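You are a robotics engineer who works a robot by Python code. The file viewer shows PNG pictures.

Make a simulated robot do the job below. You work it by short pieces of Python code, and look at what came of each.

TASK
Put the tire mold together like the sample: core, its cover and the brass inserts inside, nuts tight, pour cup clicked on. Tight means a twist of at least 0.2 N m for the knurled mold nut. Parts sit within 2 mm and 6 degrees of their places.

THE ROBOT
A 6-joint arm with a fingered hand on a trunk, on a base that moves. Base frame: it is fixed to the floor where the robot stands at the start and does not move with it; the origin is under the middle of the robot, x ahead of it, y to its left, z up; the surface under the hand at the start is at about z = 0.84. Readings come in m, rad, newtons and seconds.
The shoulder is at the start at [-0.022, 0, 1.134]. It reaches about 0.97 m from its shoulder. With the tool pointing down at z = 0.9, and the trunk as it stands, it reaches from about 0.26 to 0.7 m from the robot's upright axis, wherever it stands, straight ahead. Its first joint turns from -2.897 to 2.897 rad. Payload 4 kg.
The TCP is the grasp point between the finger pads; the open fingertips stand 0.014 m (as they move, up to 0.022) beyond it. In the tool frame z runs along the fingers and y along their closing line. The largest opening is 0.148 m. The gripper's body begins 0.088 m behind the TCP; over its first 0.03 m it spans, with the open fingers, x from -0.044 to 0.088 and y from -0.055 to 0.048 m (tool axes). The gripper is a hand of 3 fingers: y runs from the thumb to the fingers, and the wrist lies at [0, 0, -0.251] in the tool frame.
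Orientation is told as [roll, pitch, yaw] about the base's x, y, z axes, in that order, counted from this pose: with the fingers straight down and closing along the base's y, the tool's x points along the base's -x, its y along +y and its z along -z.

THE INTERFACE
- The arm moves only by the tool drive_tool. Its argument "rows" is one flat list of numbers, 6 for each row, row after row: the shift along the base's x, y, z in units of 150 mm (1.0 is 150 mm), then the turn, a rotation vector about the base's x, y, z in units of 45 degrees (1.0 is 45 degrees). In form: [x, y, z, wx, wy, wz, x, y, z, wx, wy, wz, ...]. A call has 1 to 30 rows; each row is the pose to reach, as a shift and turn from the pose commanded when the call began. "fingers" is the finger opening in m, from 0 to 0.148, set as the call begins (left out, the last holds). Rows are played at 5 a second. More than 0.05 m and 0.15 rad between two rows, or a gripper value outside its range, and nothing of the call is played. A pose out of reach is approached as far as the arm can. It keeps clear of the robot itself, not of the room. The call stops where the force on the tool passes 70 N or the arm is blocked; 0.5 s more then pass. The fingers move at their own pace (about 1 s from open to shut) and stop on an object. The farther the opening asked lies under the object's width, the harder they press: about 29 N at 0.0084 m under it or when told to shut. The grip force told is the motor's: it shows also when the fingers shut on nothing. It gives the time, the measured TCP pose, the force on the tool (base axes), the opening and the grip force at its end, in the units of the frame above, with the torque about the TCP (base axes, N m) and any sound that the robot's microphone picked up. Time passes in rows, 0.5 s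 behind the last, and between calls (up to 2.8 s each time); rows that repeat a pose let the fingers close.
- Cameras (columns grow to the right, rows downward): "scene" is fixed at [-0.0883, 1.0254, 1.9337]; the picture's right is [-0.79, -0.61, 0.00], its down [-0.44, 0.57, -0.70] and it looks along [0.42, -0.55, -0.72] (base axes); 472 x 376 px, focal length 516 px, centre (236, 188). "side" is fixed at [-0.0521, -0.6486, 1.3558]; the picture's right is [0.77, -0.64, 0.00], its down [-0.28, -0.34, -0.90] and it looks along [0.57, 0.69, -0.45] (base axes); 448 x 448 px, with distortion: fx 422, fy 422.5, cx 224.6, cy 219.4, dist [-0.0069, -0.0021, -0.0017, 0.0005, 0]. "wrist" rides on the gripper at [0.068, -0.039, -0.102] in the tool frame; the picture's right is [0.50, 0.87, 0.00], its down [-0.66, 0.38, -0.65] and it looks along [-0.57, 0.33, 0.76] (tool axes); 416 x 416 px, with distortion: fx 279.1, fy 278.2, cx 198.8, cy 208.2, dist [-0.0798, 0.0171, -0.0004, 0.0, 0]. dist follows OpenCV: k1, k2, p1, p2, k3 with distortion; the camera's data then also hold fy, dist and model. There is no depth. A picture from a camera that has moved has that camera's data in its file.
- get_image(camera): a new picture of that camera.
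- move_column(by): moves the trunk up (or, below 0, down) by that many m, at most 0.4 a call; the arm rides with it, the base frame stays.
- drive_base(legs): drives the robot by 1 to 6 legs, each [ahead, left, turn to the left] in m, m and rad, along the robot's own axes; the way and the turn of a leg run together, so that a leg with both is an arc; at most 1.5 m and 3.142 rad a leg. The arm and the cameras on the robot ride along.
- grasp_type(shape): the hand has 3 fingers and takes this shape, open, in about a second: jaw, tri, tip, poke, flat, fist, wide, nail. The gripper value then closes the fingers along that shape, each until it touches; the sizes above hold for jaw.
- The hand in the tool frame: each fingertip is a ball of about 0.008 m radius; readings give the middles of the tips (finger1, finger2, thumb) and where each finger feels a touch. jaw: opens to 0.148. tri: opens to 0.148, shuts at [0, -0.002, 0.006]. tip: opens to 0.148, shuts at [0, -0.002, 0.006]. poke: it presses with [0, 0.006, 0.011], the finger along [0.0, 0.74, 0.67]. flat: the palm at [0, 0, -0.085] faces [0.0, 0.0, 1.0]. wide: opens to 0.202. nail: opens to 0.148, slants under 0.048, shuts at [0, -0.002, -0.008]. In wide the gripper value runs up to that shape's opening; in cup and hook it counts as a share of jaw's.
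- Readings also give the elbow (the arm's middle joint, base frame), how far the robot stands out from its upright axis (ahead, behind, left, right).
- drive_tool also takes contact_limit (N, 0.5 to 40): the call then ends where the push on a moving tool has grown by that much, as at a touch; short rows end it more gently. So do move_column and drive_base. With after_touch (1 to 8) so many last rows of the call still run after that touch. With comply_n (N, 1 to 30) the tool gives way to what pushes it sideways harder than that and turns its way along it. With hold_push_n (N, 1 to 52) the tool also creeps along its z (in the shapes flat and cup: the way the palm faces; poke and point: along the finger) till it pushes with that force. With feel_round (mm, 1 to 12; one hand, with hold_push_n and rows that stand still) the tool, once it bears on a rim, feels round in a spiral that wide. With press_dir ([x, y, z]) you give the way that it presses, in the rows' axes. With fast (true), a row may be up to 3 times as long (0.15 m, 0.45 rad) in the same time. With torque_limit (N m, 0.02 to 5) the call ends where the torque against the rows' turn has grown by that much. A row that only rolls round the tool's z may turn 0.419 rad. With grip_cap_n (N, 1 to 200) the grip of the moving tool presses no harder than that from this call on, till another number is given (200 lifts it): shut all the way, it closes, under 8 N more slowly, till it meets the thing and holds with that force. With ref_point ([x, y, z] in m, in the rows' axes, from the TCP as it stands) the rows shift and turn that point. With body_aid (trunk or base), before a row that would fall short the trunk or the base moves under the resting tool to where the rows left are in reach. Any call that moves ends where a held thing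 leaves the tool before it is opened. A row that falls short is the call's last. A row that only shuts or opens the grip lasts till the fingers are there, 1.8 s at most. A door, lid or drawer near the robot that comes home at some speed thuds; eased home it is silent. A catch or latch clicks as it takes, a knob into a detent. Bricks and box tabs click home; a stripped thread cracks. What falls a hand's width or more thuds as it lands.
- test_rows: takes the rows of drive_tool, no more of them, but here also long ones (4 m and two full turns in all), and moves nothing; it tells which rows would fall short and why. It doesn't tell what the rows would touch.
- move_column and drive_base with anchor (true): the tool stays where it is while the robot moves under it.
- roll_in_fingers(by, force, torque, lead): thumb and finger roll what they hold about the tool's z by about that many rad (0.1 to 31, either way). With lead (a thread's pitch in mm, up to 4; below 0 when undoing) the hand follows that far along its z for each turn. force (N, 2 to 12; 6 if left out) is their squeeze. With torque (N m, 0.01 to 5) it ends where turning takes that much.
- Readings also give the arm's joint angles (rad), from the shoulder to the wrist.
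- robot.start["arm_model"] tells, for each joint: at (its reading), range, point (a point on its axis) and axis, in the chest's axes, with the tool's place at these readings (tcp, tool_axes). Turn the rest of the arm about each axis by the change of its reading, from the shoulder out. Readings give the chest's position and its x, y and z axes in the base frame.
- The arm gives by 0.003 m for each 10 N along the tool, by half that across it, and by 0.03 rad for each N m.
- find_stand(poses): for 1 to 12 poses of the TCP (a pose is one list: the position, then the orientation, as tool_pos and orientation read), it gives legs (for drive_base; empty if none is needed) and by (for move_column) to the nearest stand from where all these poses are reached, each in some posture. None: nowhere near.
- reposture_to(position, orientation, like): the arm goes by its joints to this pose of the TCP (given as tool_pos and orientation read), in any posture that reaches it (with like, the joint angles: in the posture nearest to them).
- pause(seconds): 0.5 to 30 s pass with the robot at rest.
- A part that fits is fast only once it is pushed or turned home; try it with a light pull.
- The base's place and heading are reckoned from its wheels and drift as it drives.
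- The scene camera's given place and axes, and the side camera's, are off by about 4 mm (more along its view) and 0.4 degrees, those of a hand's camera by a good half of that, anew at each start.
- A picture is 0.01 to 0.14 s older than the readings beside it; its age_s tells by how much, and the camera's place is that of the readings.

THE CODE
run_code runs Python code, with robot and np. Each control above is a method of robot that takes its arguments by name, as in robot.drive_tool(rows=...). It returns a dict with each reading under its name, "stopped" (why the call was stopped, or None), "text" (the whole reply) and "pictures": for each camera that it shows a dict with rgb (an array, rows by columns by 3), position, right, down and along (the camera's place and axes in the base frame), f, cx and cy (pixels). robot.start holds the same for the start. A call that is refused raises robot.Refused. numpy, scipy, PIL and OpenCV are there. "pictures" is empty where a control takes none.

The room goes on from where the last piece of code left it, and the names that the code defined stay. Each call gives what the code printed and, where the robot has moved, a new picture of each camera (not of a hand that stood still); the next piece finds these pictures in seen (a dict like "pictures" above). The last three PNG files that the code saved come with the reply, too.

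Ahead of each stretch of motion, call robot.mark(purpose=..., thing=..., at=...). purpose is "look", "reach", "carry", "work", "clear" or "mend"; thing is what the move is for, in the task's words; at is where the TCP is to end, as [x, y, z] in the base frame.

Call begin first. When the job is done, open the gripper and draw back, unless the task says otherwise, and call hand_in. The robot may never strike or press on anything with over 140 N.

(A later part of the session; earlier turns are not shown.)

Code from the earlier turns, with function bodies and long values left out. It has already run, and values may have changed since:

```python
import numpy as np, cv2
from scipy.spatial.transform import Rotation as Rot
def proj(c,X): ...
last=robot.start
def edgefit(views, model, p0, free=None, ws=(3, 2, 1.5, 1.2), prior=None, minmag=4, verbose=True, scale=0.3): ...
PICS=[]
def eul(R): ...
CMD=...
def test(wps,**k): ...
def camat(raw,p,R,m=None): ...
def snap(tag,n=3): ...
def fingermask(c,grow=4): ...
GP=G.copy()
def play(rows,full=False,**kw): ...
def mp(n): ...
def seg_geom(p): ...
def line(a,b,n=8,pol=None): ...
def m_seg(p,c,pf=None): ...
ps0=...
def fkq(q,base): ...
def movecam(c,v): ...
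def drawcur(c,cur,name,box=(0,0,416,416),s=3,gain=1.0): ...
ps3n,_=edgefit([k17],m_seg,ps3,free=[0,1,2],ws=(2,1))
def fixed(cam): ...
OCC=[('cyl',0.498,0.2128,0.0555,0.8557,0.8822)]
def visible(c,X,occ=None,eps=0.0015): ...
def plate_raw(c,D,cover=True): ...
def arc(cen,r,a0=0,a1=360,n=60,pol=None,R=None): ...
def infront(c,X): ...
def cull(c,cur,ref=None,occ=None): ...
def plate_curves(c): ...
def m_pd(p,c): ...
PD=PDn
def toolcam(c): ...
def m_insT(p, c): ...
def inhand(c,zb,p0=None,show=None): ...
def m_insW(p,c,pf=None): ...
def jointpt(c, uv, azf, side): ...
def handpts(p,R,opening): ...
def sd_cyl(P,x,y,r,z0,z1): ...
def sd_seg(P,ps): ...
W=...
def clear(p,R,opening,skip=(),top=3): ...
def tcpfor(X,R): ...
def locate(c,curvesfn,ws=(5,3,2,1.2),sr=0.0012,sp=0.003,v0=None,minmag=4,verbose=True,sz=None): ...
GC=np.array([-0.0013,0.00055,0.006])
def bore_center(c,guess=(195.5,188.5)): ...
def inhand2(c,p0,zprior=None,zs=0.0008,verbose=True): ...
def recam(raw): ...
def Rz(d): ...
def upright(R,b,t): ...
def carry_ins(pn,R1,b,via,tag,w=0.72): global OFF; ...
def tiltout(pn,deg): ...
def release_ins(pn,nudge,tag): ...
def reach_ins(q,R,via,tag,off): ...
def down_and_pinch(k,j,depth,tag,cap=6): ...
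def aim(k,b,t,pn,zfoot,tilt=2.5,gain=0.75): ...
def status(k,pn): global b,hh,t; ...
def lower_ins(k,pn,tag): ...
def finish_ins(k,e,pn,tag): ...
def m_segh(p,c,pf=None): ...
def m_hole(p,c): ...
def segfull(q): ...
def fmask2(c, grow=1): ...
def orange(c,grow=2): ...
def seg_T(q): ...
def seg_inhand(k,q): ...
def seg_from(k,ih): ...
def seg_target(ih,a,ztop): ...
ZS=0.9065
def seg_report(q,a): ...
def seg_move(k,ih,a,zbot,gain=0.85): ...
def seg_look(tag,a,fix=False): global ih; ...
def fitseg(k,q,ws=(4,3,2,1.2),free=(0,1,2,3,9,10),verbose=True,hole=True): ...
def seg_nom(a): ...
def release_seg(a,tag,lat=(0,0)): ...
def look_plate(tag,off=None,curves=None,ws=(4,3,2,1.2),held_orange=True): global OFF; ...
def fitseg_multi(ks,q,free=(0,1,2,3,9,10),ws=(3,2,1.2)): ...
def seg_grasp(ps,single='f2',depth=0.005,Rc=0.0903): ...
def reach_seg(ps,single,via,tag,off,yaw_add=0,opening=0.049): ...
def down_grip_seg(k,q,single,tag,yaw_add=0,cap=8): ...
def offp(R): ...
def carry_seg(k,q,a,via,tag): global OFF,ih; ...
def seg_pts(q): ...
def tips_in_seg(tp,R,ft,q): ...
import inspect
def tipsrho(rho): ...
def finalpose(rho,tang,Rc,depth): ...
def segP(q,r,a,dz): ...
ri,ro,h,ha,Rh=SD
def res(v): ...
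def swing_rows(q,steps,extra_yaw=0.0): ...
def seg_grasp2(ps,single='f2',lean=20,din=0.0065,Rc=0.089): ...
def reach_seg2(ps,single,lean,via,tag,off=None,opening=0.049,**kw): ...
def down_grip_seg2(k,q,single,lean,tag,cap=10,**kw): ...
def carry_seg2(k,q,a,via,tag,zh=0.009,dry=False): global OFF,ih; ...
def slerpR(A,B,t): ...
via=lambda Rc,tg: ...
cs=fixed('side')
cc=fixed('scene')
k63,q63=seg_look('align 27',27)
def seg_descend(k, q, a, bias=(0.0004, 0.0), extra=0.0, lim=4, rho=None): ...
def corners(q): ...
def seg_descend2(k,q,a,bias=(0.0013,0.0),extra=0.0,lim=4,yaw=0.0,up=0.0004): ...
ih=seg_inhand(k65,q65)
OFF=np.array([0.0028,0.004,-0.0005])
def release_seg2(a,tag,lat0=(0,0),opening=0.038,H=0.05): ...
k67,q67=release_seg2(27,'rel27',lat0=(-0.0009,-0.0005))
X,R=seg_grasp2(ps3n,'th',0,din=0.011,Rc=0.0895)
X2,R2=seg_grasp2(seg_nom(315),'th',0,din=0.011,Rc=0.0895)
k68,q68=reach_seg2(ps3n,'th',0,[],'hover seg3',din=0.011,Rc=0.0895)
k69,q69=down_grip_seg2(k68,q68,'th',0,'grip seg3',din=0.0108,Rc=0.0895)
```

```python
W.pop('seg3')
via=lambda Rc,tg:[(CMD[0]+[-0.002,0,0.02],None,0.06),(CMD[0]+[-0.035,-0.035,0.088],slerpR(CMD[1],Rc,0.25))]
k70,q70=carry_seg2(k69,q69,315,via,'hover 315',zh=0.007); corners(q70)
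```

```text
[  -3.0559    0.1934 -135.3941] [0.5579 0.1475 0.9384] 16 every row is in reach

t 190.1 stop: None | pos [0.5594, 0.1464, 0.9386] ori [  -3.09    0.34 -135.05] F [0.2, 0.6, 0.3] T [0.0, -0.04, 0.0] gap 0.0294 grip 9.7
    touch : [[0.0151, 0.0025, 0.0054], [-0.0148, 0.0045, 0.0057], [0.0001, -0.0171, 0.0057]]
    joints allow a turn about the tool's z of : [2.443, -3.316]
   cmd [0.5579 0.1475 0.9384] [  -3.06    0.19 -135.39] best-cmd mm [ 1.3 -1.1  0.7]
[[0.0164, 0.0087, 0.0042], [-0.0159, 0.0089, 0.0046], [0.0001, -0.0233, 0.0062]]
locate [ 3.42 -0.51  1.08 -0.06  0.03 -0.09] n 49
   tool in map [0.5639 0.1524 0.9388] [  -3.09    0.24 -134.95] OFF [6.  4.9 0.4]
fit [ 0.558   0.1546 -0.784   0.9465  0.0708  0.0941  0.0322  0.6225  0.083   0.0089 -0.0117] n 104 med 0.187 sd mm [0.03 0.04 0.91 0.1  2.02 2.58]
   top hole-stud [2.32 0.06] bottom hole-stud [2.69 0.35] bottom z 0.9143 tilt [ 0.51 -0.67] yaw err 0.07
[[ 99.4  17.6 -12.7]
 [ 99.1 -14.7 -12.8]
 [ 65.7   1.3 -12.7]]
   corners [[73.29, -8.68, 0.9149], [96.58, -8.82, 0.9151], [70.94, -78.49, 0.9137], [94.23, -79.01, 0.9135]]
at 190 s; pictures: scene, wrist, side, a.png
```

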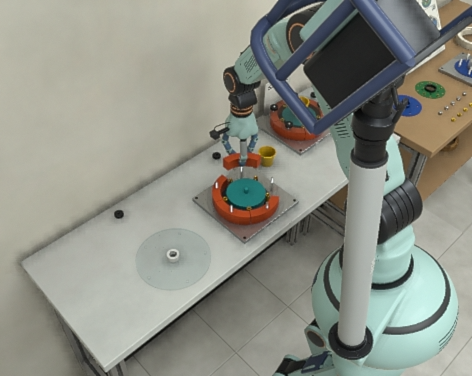

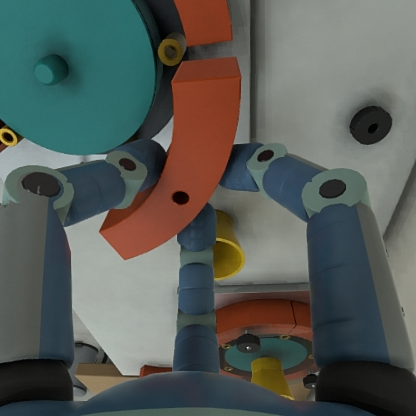

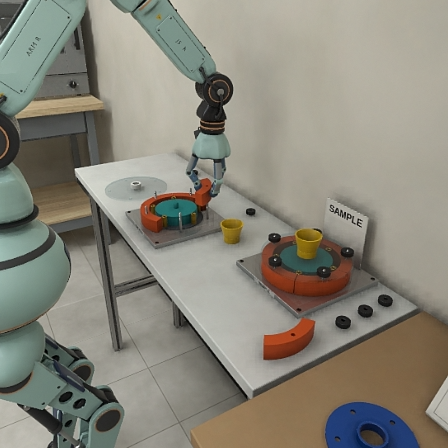

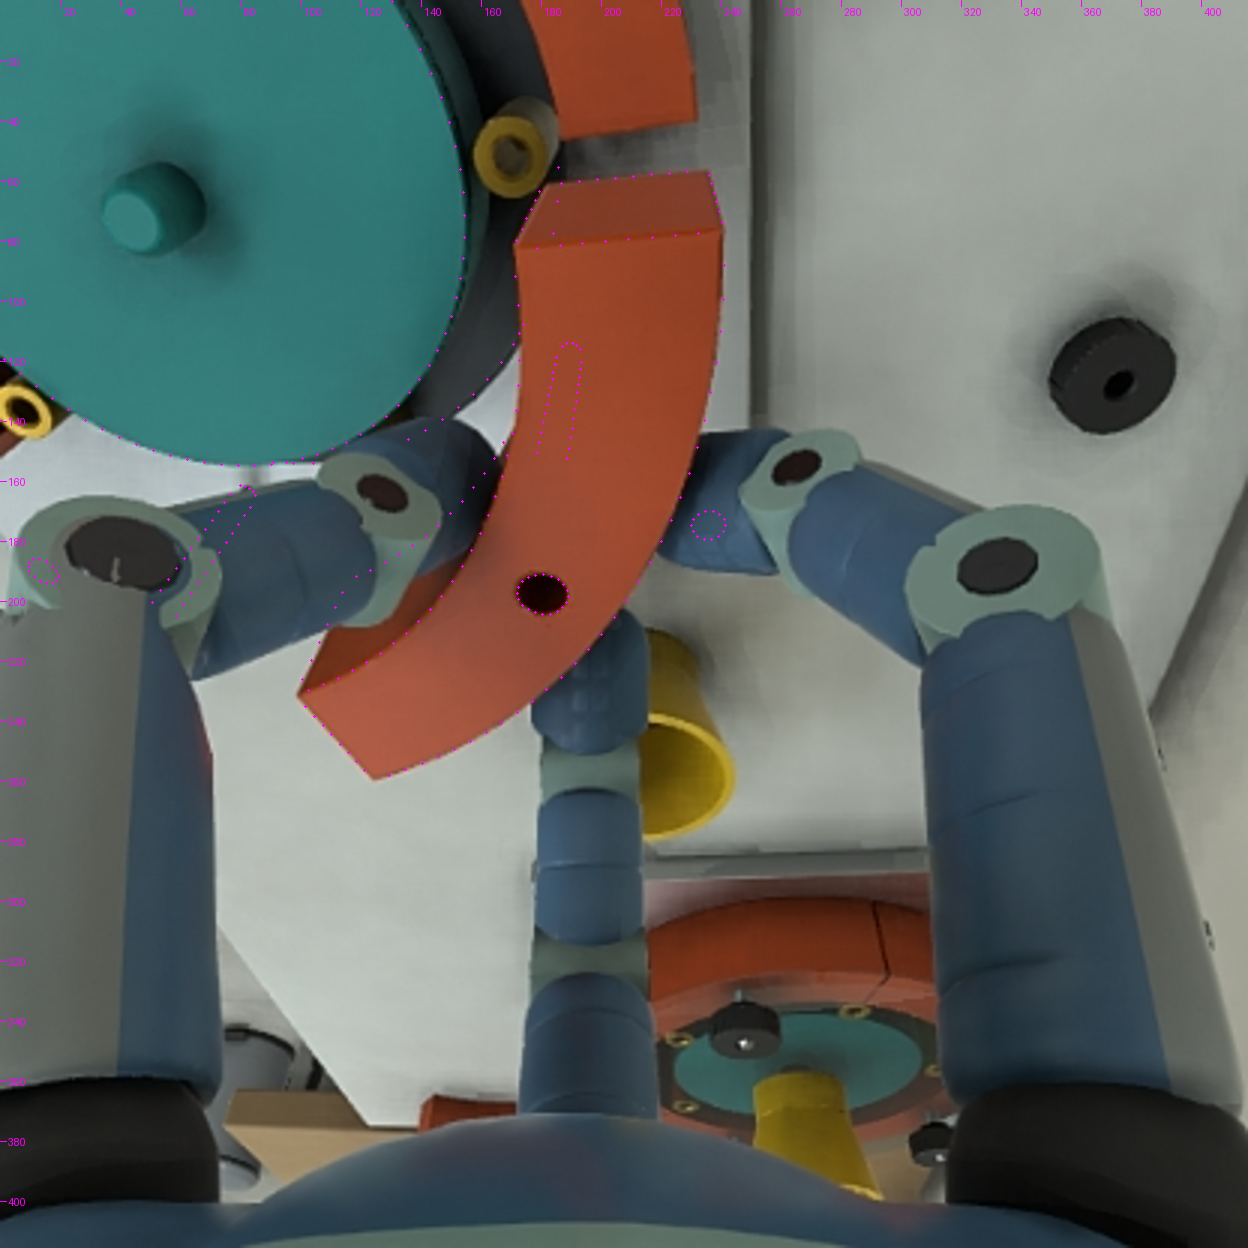

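```python
def fixedavg(cam,n=6):
    c=fixed(cam); A=np.array([robot.get_image(camera=cam)['pictures'][cam]['rgb'].astype(np.float32) for i in range(n)]); mu=A.mean((1,2,3),keepdims=True)
    c['rgb']=np.clip((A/mu).mean(0)*mu.mean()+0.5,0,255).astype(np.uint8); return c
cs2=fixedavg('side'); cc2=fixedavg('scene')
mc=lambda p,c:[arc((p[0],p[1],0.8829),0.0549,n=90)]
for vs in ([cs,cc],[cs2,cc2],[cc],[cc2]):
    p,_=edgefit(vs,mc,[0.4974,0.2126],ws=(1.5,1.0))
# cover in the release picture, with the camera located on the other marks
k=locate(k67,lambda c:cull(c,plate_raw(c,PD,cover=False)),ws=(3,2,1.2)); print(k['tp']-k67['tp']); p,_=edgefit([k],mc,[0.4974,0.2126],ws=(3,2,1.2))
q=fitseg(k,seg_nom(27),hole=False,ws=(4,3,2,1.2),free=(0,1,2,3)); seg_report(q,27); q27=q
k=locate(k63,lambda c:cull(c,plate_raw(c,PD,cover=False)),ws=(3,2,1.2)); print(k['tp']-k63['tp']); p,_=edgefit([k],mc,[0.4974,0.2126],ws=(3,2,1.2))
drawcur(cs2,m_segh(q70,cs2)+plate_curves(cs2),'b.png',box=(140,160,240,250),s=11,gain=1.1)
drawcur(cc2,m_segh(q70,cc2)+plate_curves(cc2),'c.png',box=(200,140,290,230),s=11,gain=1.2)
drawcur(k70,plate_curves(k70)+m_seg(q27,k70),'a.png',box=(0,0,270,180),s=6,gain=1.4)
```

```text
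fit [0.4971 0.2141] n 168 med 0.108 sd mm [0.14 0.14]
fit [0.4956 0.213 ] n 172 med 0.177 sd mm [0.13 0.16]
fit [0.4969 0.2144] n 84 med 0.134 sd mm [0.17 0.18]
fit [0.4955 0.2134] n 82 med 0.132 sd mm [0.19 0.17]
locate [ 0.29  0.33  1.44  0.24  0.11 -1.07] n 69
[0.0003 0.0003 0.0014]
fit [0.4957 0.2127] n 77 med 0.101 sd mm [0.05 0.05]
fit [0.5707 0.2514 0.4969 0.8849 0.0708 0.0941 0.0322 0.6225 0.083  0.     0.    ] n 53 med 0.113 sd mm [0.23 0.2  3.78 0.26]
   top hole-stud [-0.17  0.52] bottom hole-stud [-0.17  0.52] bottom z 0.8527 tilt [0. 0.] yaw err 1.46
locate [ 0.3   0.12  1.07 -0.06 -0.02 -0.87] n 39
[0.0003 0.0001 0.0011]
fit [0.4956 0.213 ] n 14 med 0.086 sd mm [0.18 0.2 ]
at 190 s; pictures: b.png, c.png, a.png
```

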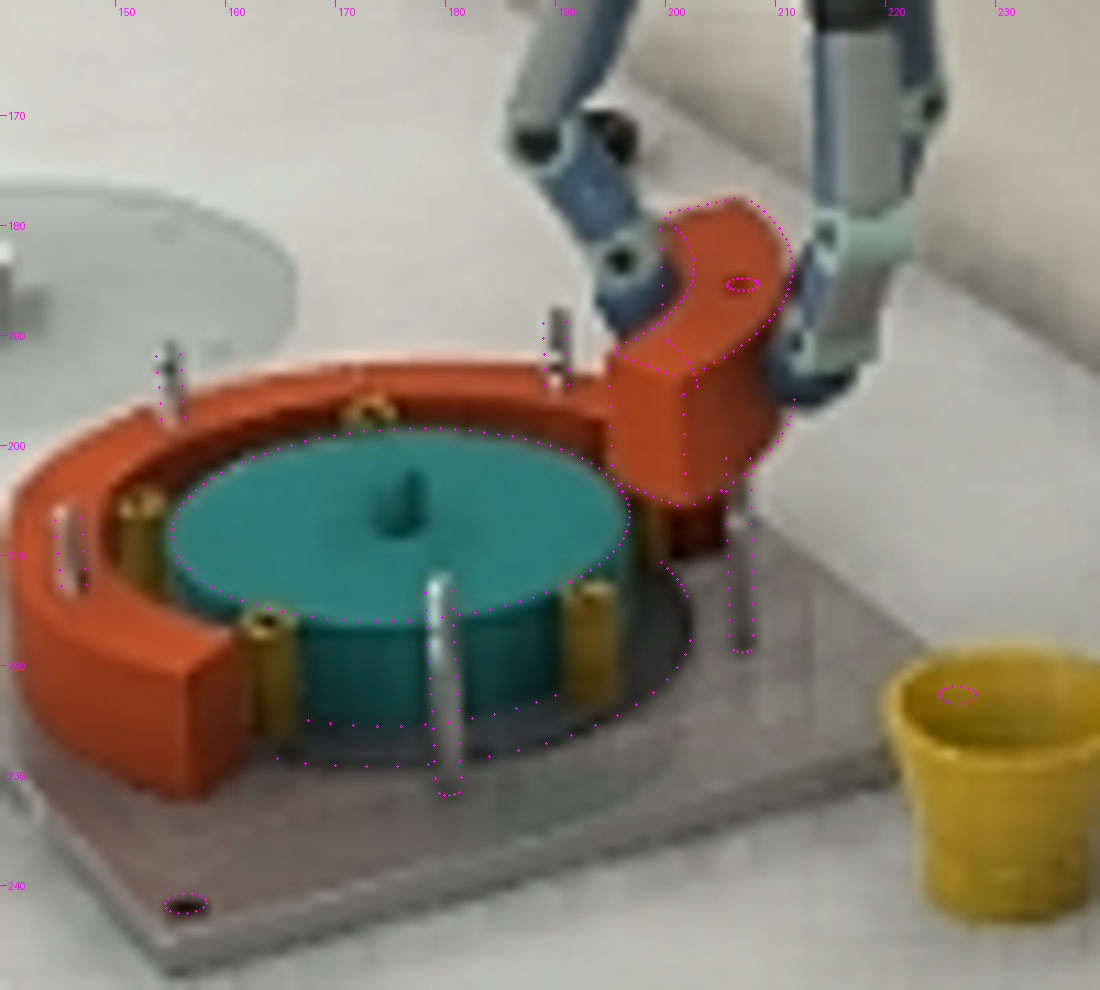

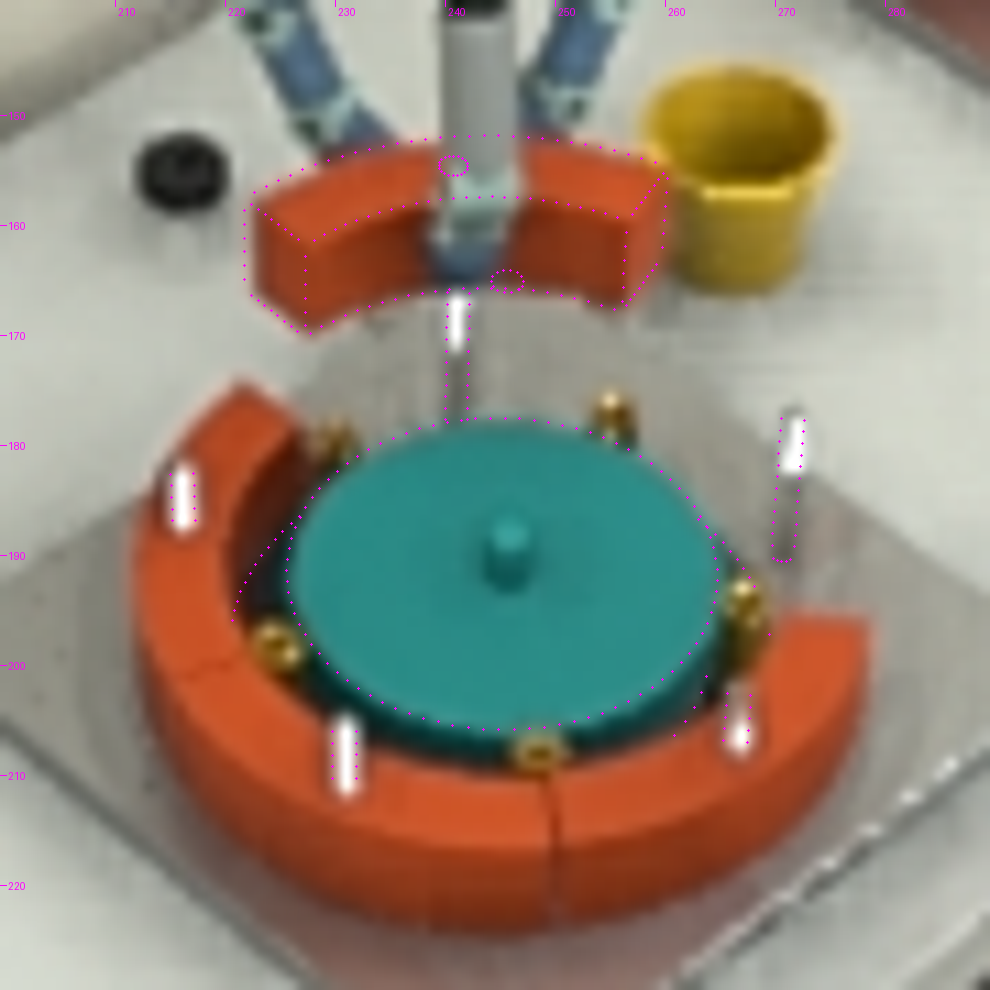

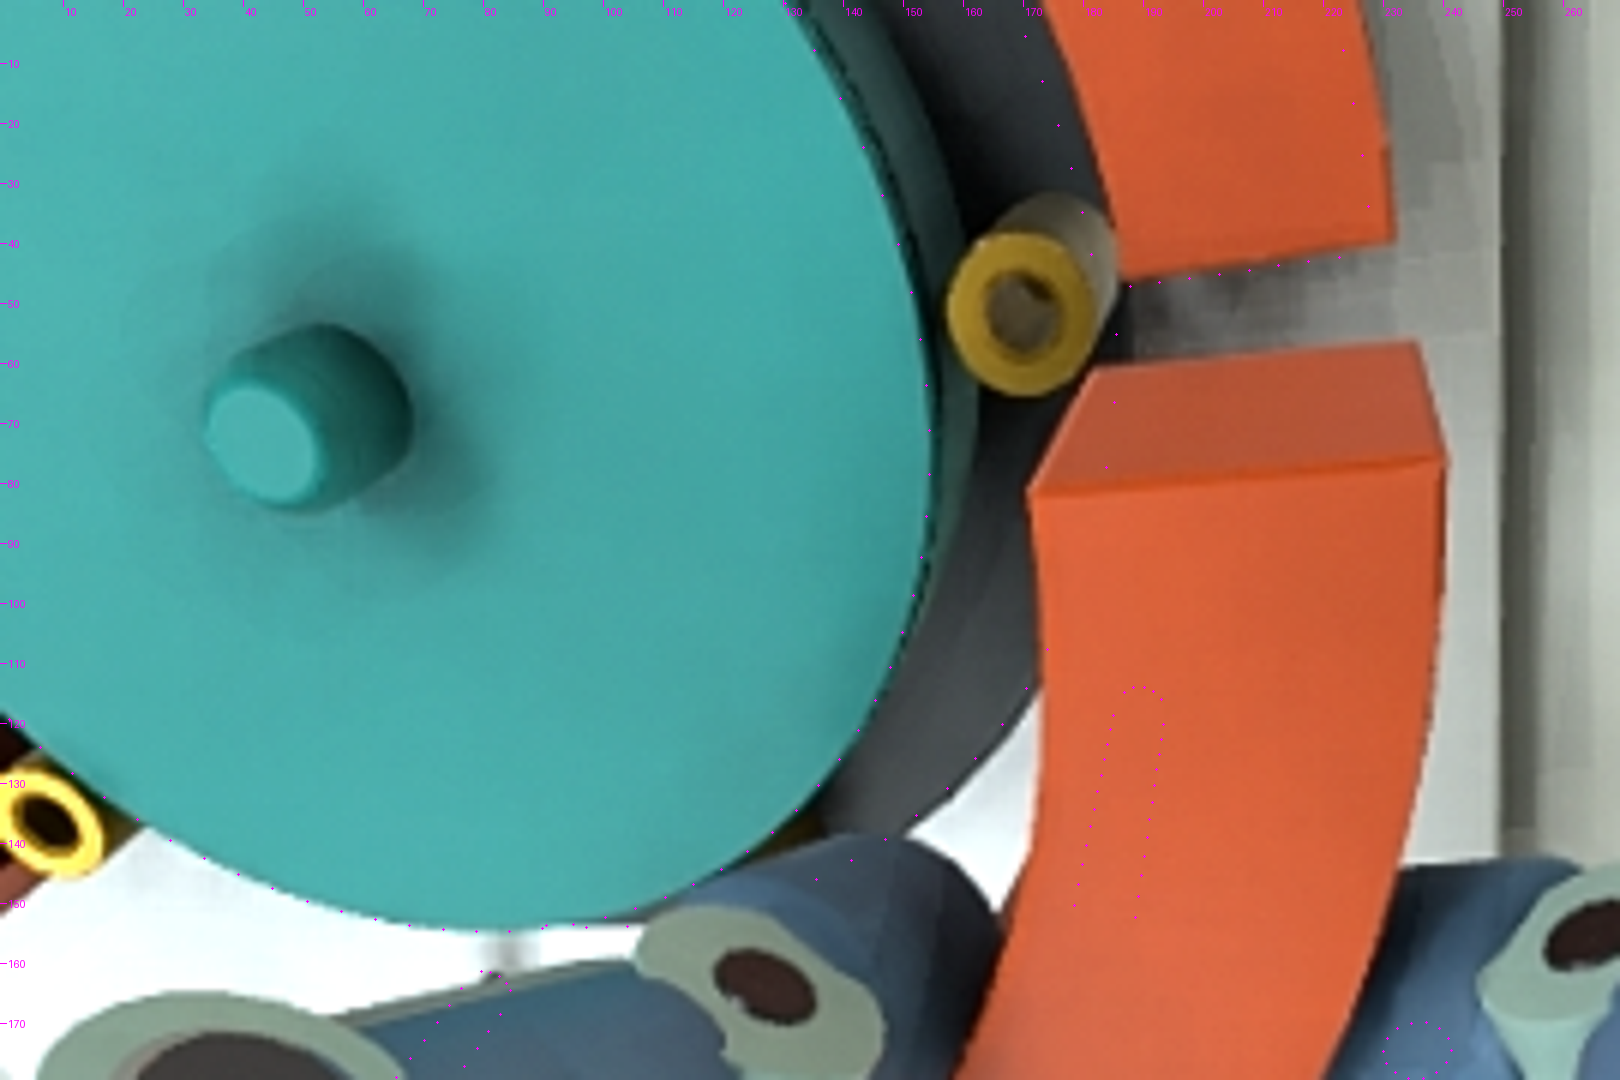

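```python
PD[0],PD[1]=0.4957,0.2125
SEGQ={27:q27}
def plate_edges(c):
    x,y,ph=GP[:3]; H=PD[9]; z=GP[8]; Pc=[np.array([x,y,z])+Rz(np.rad2deg(ph)+PLA)@np.array([sx*H,sy*H,0]) for sx,sy in ((1,1),(-1,1),(-1,-1),(1,-1))]
    return [line(Pc[i],Pc[(i+1)%4],30) for i in range(4)]
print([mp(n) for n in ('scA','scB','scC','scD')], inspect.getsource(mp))
def curves2(c):
    cur=plate_curves(c)
    for a,q in SEGQ.items(): cur+=m_seg(q,c)[:3]+m_seg(q,c)[3:]
    return [(X[infront(c,X)] if len(X) else X,T[infront(c,X)] if len(X) else T,pl) for X,T,pl in cur]
def relocate(k,qheld,curves=curves2,ws=(5,3,2,1.2)):
    global OFF
    c=camat(PICS[-1],CMD[0].copy(),PICS[-1]['best'][1]); c=movecam(c,np.r_[OFF,0,0,0.003]); m=fingermask(c,2).astype(np.uint8)
    if qheld is not None:
        o,R=seg_geom(qheld); an=np.linspace(-ha,ha,24)
        for i in range(23):
            P=np.array([o+R@np.array([r*np.cos(a),r*np.sin(a),dz]) for r in (ri,ro) for a in an[i:i+2] for dz in (0,-h)])
            hull=cv2.convexHull(proj(k,P).round().astype(np.int32)); cv2.fillConvexPoly(m,hull,0); cv2.polylines(m,[hull],True,0,7)
    c['mask']=m.astype(bool); k2=locate(c,curves,ws=ws); OFF=k2['tp']-CMD[0]; print('   tool in map',k2['tp'],np.round(eul(k2['tR']),2),'OFF',np.round(OFF*1000,1)); return k2
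OFF=np.array([0.0043,0.0042,0.0]); k70b=relocate(k70,q70); q70b=fitseg(k70b,seg_from(k70b,ih)); seg_report(q70b,315); corners(q70b)
drawcur(k70b,curves2(k70b),'a.png',box=(0,0,270,180),s=6,gain=1.4)
```

```text
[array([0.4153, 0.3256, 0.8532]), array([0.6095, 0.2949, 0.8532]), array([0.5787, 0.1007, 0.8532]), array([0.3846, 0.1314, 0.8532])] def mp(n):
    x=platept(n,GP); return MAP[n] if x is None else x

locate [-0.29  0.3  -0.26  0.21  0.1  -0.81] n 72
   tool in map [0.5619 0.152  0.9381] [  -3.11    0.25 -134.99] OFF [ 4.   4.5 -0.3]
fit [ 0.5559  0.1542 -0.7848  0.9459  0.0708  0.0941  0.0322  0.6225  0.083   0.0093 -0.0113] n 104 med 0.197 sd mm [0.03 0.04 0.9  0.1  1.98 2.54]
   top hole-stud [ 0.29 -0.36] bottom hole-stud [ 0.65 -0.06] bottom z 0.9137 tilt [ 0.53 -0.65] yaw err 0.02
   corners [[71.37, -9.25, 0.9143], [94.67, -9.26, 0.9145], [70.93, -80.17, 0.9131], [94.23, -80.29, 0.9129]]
at 190 s; pictures: a.png
```

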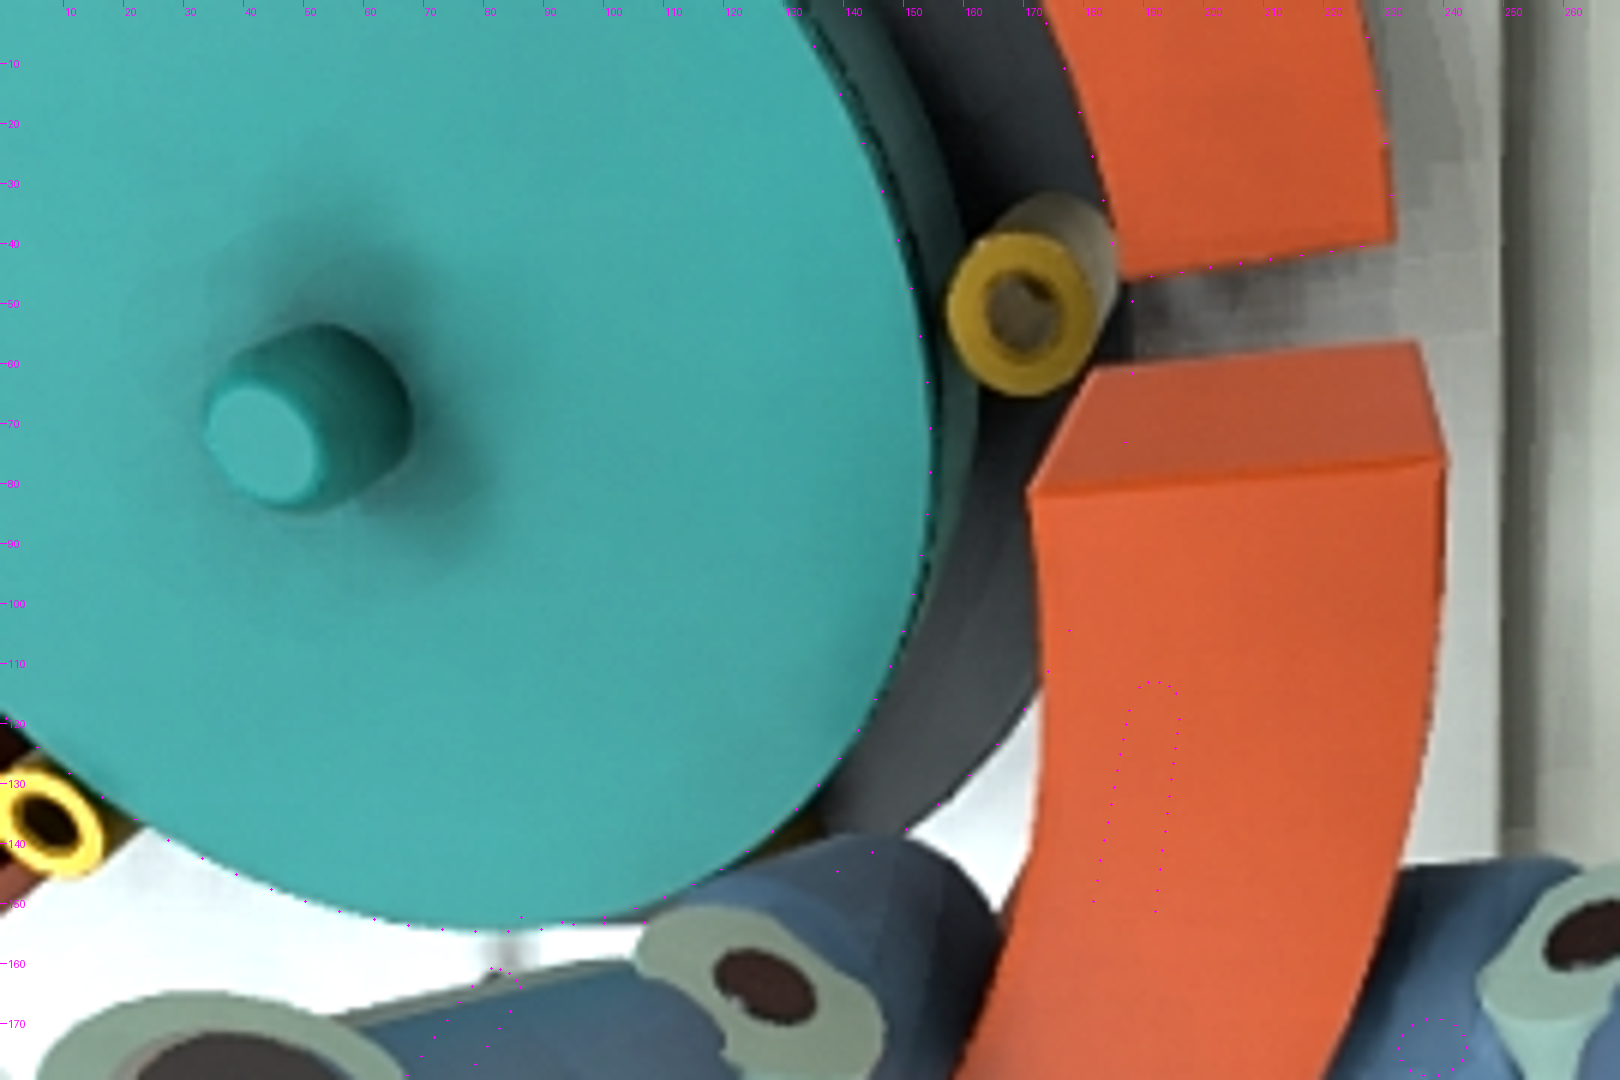

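```python
def seg_descend3(k,q,a,bias=(0.0012,0.0),extra=0.0,lim=4,yaw=0.0,entry=0.4,dry=False):
    global ih
    ih=seg_inhand(k,q); o,R=seg_geom(q); bt=np.array([q[0],q[1],q[3]])-R[:,2]*0.0322; an=np.deg2rad(a); s=mp('st%d'%a)
    b=bias[0]*np.array([np.cos(an),np.sin(an),0])+bias[1]*np.array([-np.sin(an),np.cos(an),0])
    Rt=Rz(a+yaw+np.rad2deg(GP[2]))@ih[1].T; tp=np.array([s[0],s[1],bt[2]+0.0322])+b-Rt@ih[0]
    d=tp-k['tp']; w=Rot.from_matrix(Rt@k['tR'].T).as_rotvec(); full=bt[2]-GP[8]
    f=np.array(last['fingertips']); rho=np.hypot(f[:,0],f[:,1]).max(); D=full
    while D>0.004:
        cl=clear(tp-[0,0,D]+Rt@(GC*[1,1,0]),Rt,2*(rho-0.008),top=12); c=[x for x in cl if x[1]=='core'][0]
        if c[0]>-0.5: break
        D-=0.0005
    print('d',np.round(d*1000,2),np.round(np.rad2deg(w),2),'full',round(full,4),'D',round(D,4),cl[:3]); D=min(D+extra,full+0.001)
    zs=np.r_[0.001,0.003,np.arange(0.007,D-0.003,0.005),D-0.0015,D]
    fb=np.interp(bt[2]-zs,[ZS-0.012,ZS-0.003],[1,entry])
    rows=np.array([np.r_[((d-(1-fb[i])*b)*(0.8 if i==0 else 1)-[0,0,z])/0.15,w*(0.8 if i==0 else 1)/(np.pi/4)] for i,z in enumerate(zs)])
    if dry: return rows
    play(rows,contact_limit=lim); print(last['fingertips'])
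    return seg_look3(a)
def seg_look3(a):
    global ih
    c=snap('down %d'%a); k=movecam(c,np.r_[OFF,0,0,0.003]); k=relocate(k,seg_from(k,ih)); q=fitseg(k,seg_from(k,ih)); ih=seg_inhand(k,q); seg_report(q,a); corners(q)
    print(tips_in_seg(k['tp'],k['tR'],last['fingertips'],q))
    drawcur(k,curves2(k)+m_segh(q,k),'a.png'); return k,q
corners(q27)
k71,q71=seg_descend3(k70b,q70b,315,bias=(0.0011,0.0003),extra=0.005,lim=4.5)
```

```text
corners [[69.89, 63.09, 0.8527], [93.19, 63.35, 0.8527], [71.73, -8.22, 0.8527], [95.02, -7.97, 0.8527]]
d [ 0.61 -0.28 -0.04] [-0.53  0.65 -0.02] full 0.061 D 0.0495 [(-0.2, 'core', 'th'), (5.2, 'st315', 'th'), (21.8, 'in351', 'th')]
t 193.1 stop: None | pos [0.5578, 0.1474, 0.8846] ori [  -3.27   -0.52 -135.39] F [-0.7, 0.0, -0.6] T [0.0, 0.0, 0.01] gap 0.0296 grip 10.1
    touch : [[0.0155, 0.0027, 0.0042], [-0.0151, 0.004, 0.0052], [0.0005, -0.0182, 0.0047]]
    joints allow a turn about the tool's z of : [2.443, -3.491]
   cmd [0.5585 0.1472 0.8839] [  -3.13   -0.64 -135.42] best-cmd mm [-0.5 -0.3  0.8]
[[0.0164, 0.0087, 0.0042], [-0.0159, 0.0089, 0.0046], [0.0002, -0.0235, 0.0059]]
locate [-1.34  0.22 -0.32  0.12 -0.    0.5 ] n 32
   tool in map [0.5612 0.1519 0.8833] [  -3.24   -0.55 -135.27] OFF [ 2.7  4.7 -0.6]
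fit [ 0.5553  0.1542 -0.7859  0.8909  0.0708  0.0941  0.0322  0.6225  0.083  -0.0366 -0.0102] n 91 med 0.198 sd mm [0.04 0.06 0.84 0.13 2.93 2.7 ]
   top hole-stud [-0.38 -0.32] bottom hole-stud [-0.05 -1.5 ] bottom z 0.8587 tilt [-2.1  -0.58] yaw err -0.04
   corners [[70.99, -10.52, 0.8571], [94.28, -10.23, 0.8575], [72.19, -80.93, 0.8586], [95.47, -80.87, 0.8595]]
[[ 99.1  17.8 -12.6]
 [ 98.6 -14.5 -13.3]
 [ 65.2   1.7 -11.5]]
at 193 s; pictures: scene, wrist, side, a.png
```

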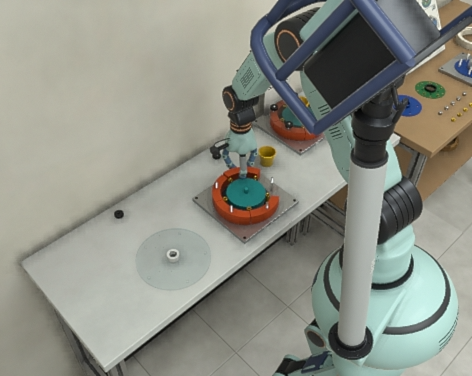

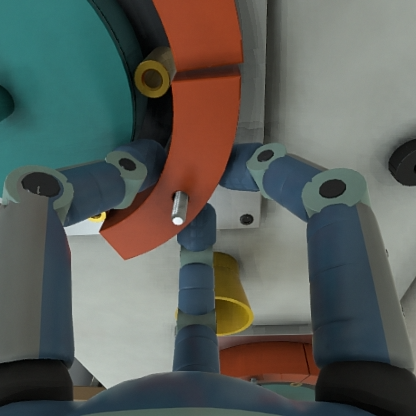

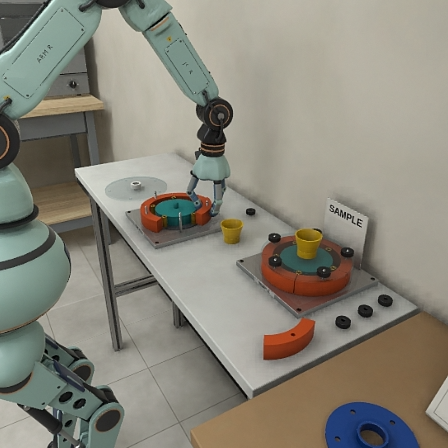

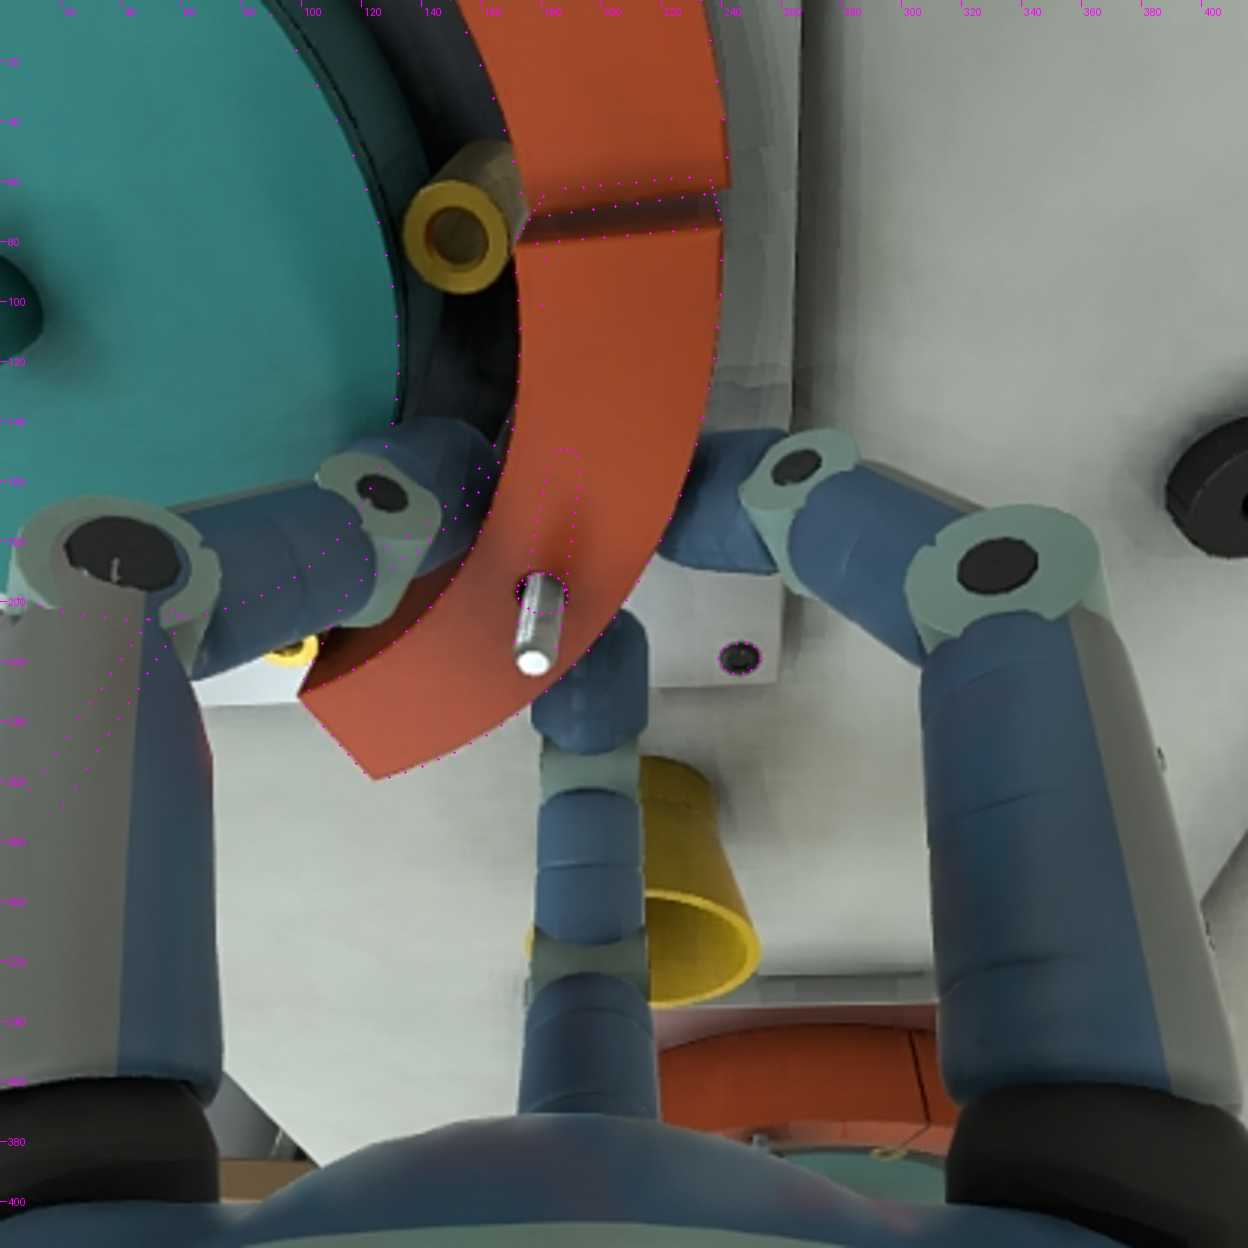

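```python
rows=np.array([[0.0006/0.15,0.0006/0.15,-z/0.15,0,0,0] for z in (0.001,0.0028,0.004)])
play(rows,contact_limit=3.5)
def release_seg3(a,tag,lat0=(0,0),opening=0.037,H=0.05):
    robot.mark(purpose='clear',thing='mold segment',at=list(CMD[0]+[0,0,H]))
    rows=np.zeros((6,6)); rows[:,2]=np.array([0.002,0.007,0.016,0.03,H-0.007,H])/0.15; rows[:,:2]=np.array(lat0)/0.15
    play(rows,fingers=opening)
    W['sg%d'%a]=('seg',seg_nom(a)); OCC.append(('seg',seg_nom(a)))
    c=snap(tag); k=relocate(None,None); q=fitseg(k,seg_nom(a),hole=False,ws=(4,3,2,1.2),free=(0,1,2,3)); seg_report(q,a); corners(q)
    drawcur(k,m_seg(seg_nom(a),k)+curves2(k),'a.png'); return k,q
k72,q72=release_seg3(315,'rel315',lat0=(-0.0003,0.0003))
```

```text
t 194.0 stop: None | pos [0.5589, 0.148, 0.8805] ori [  -3.27   -0.63 -135.39] F [-0.6, 0.6, -0.1] T [0.02, 0.01, 0.02] gap 0.0295 grip 10.1
    touch : [[0.0145, 0.003, 0.0055], [-0.0153, 0.0049, 0.0052], [0.0003, -0.0188, 0.005]]
    joints allow a turn about the tool's z of : [2.443, -3.491]
   cmd [0.5591 0.1478 0.8799] [  -3.13   -0.64 -135.42] best-cmd mm [-0.1 -0.3  0.5]
t 195.7 stop: None | pos [0.5568, 0.1478, 0.9305] ori [  -3.15   -0.46 -135.39] F [0.0, -0.6, -0.3] T [0.01, 0.02, -0.03] gap 0.0362 grip 0.2
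    joints allow a turn about the tool's z of : [2.443, -3.491]
   cmd [0.5588 0.1481 0.9299] [  -3.13   -0.64 -135.42] best-cmd mm [-1.4 -0.2  0.6]
locate [-1.44  0.5   0.36  0.14  0.37 -0.37] n 70
   tool in map [0.56   0.1533 0.9297] [  -3.17   -0.46 -135.25] OFF [ 1.2  5.2 -0.2]
fit [0.5552 0.1538 5.4814 0.8846 0.0708 0.0941 0.0322 0.6225 0.083  0.     0.    ] n 69 med 0.114 sd mm [0.04 0.06 1.14 0.16]
   top hole-stud [-0.46 -0.7 ] bottom hole-stud [-0.46 -0.7 ] bottom z 0.8524 tilt [0. 0.] yaw err -0.95
   corners [[71.21, -9.95, 0.8524], [94.51, -10.03, 0.8524], [70.56, -81.19, 0.8524], [93.86, -81.29, 0.8524]]
at 196 s; pictures: scene, wrist, side, a.png
```

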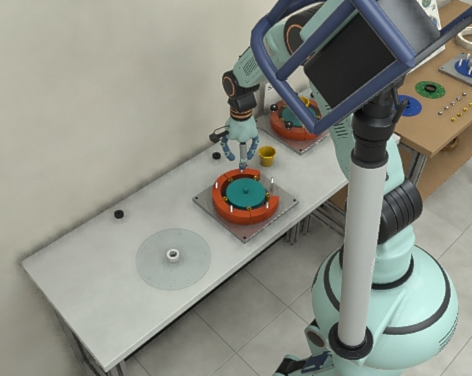

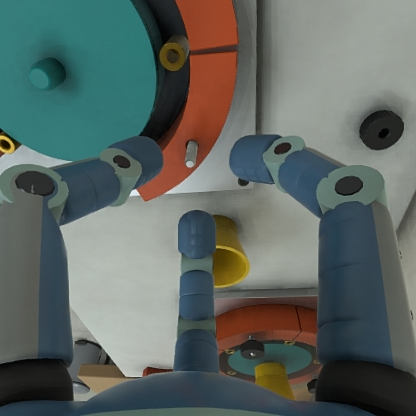

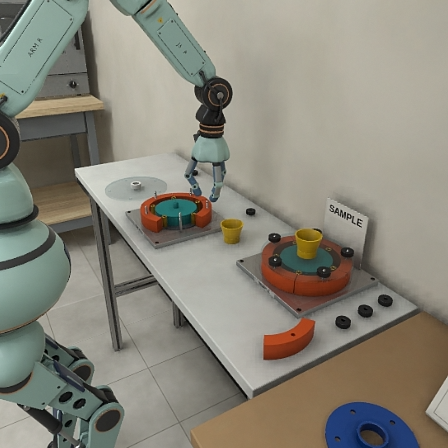

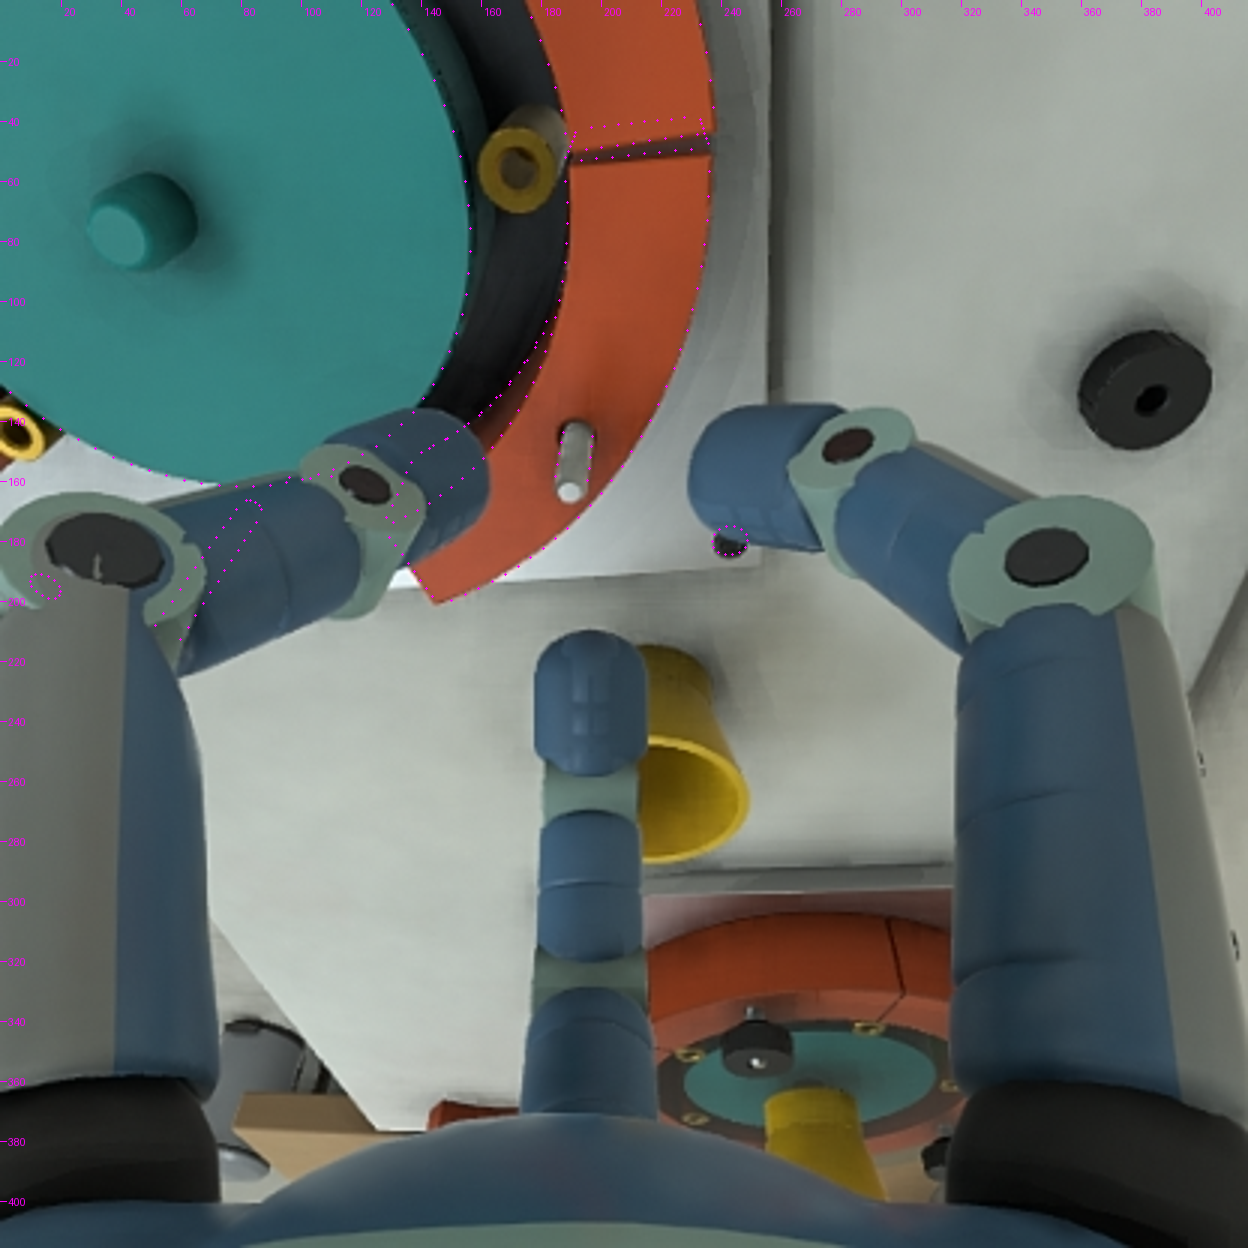

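```python
SEGQ[315]=q72
for single in ('f1','th','f2'):
  for lean in (15,8):
    X,R=seg_grasp2(ps0,single,lean,din=0.008); X2,R2=seg_grasp2(seg_nom(243),single,lean,din=0.008)
    print(single,lean,np.round(eul(R),1),clear(X-R@GC,R,0.049,top=4),np.round(eul(R2),1),clear(X2-R2@GC,R2,0.032,top=4))
    print('   ',test([(np.array([0.44,-0.08,0.955]),slerpR(CMD[1],R,0.5)),(X+[0,0,0.06],R),(X,None),(X+[0,0,0.09],None),(X2+[0,0,0.08],R2),(X2,None)]))
```

```text
f1 15 [  7.6  13.  -67.1] [(5.1, 'seg0', 'f2'), (5.3, 'table', 'f2'), (102.6, 'sample', 'f1'), (174.4, 'sampcup', 'f1')] [  7.6  13.  -86.1] [(-3.3, 'core', 'f1'), (7.0, 'st243', 'f1'), (19.3, 'table', 'f2'), (21.2, 'in207', 'f1')]
    every row is in reach

f1 8 [  4.    6.9 -67.7] [(5.5, 'seg0', 'f2'), (10.0, 'table', 'f2'), (98.8, 'sample', 'f1'), (170.2, 'sampcup', 'f1')] [  4.    6.9 -86.7] [(-5.1, 'core', 'f1'), (7.6, 'st243', 'f1'), (20.7, 'in207', 'f1'), (22.9, 'in279', 'f1')]
    every row is in reach

th 15 [-15.   0. 172.] [(5.2, 'table', 'f1'), (5.4, 'seg0', 'f2'), (94.9, 'sample', 'cam'), (144.4, 'sampcup', 'cam')] [-15.   0. 153.] [(-3.1, 'core', 'th'), (6.8, 'st243', 'th'), (19.2, 'table', 'f1'), (21.1, 'in279', 'th')]
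    every row is in reach

th 8 [ -8.   0. 172.] [(5.7, 'seg0', 'f2'), (9.9, 'table', 'f1'), (86.4, 'sample', 'cam'), (132.7, 'sampcup', 'cam')] [ -8.   0. 153.] [(-4.9, 'core', 'th'), (7.4, 'st243', 'th'), (20.6, 'in279', 'th'), (23.1, 'in207', 'th')]
    every row is in reach

f2 15 [  7.6 -13.   51.2] [(4.0, 'seg0', 'f2'), (4.7, 'table', 'f1'), (103.2, 'sample', 'f2'), (174.9, 'sampcup', 'f2')] [  7.6 -13.   32.1] [(-1.7, 'core', 'f2'), (4.8, 'st243', 'f2'), (18.7, 'table', 'f1'), (22.6, 'in207', 'f2')]
    would fall short: row 24, 25, 26, 27, 28, 29, 30 (row 24: joint 6 at its end (1 is at the shoulder); short by 0.004 m and 0.576 rad; another posture of the arm reaches the last pose; with body_aid the robot looks for a place from which the rows are in reach)

f2 8 [ 4.  -6.9 51.8] [(4.8, 'seg0', 'f2'), (9.7, 'table', 'f1'), (99.3, 'sample', 'f2'), (170.7, 'sampcup', 'f2')] [ 4.  -6.9 32.8] [(-3.4, 'core', 'f2'), (5.4, 'st243', 'f2'), (22.0, 'in207', 'f2'), (22.3, 'in279', 'f2')]
    would fall short: row 24, 25, 26, 27, 30 (row 24: joint 6 at its end (1 is at the shoulder); short by 0.002 m and 0.436 rad; another posture of the arm reaches the last pose; with body_aid the robot looks for a place from which the rows are in reach)
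at 196 s; pictures: scene, wrist, side
```

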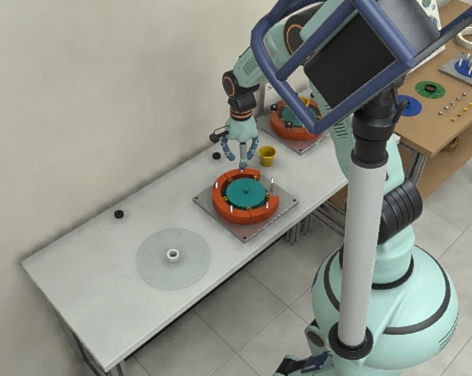

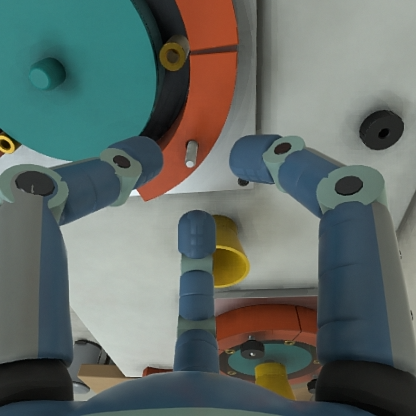

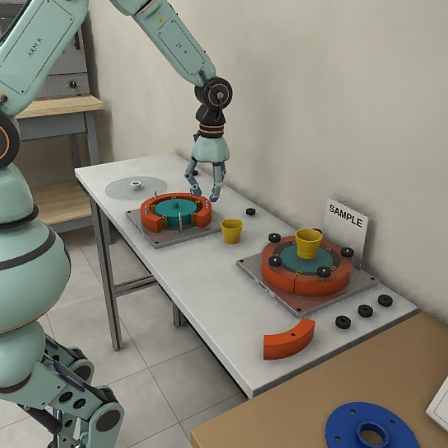

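```python
X,R=seg_grasp2(ps0,'f1',8,din=0.009)
k73,q73=reach_seg2(ps0,'f1',8,[(np.array([0.44,-0.06,0.955]),slerpR(CMD[1],R,0.5))],'hover seg0',din=0.009)
```

```text
[  4.0196   6.9225 -67.7226] [(5.5, 'seg0', 'f2'), (9.0, 'table', 'f2'), (98.7, 'sample', 'f1'), (170.2, 'sampcup', 'f1')]
t 199.6 stop: None | pos [0.375, -0.3196, 0.9043] ori [  3.95   6.99 -67.67] F [-0.4, -0.4, -0.2] T [0.01, -0.01, 0.03] gap 0.0485 grip 0.0
    joints allow a turn about the tool's z of : [4.538, -1.222]
   cmd [ 0.3751 -0.319   0.9025] [  4.02   6.92 -67.72] best-cmd mm [ 0.3 -0.6  1.5]
fit [ 0.3775 -0.3067 -1.7123  0.8713  0.0708  0.0941  0.0322  0.6225  0.083   0.      0.    ] n 114 med 0.181 sd mm [0.05 0.03 0.89 0.13]
at 200 s; pictures: scene, wrist, side, a.png
```

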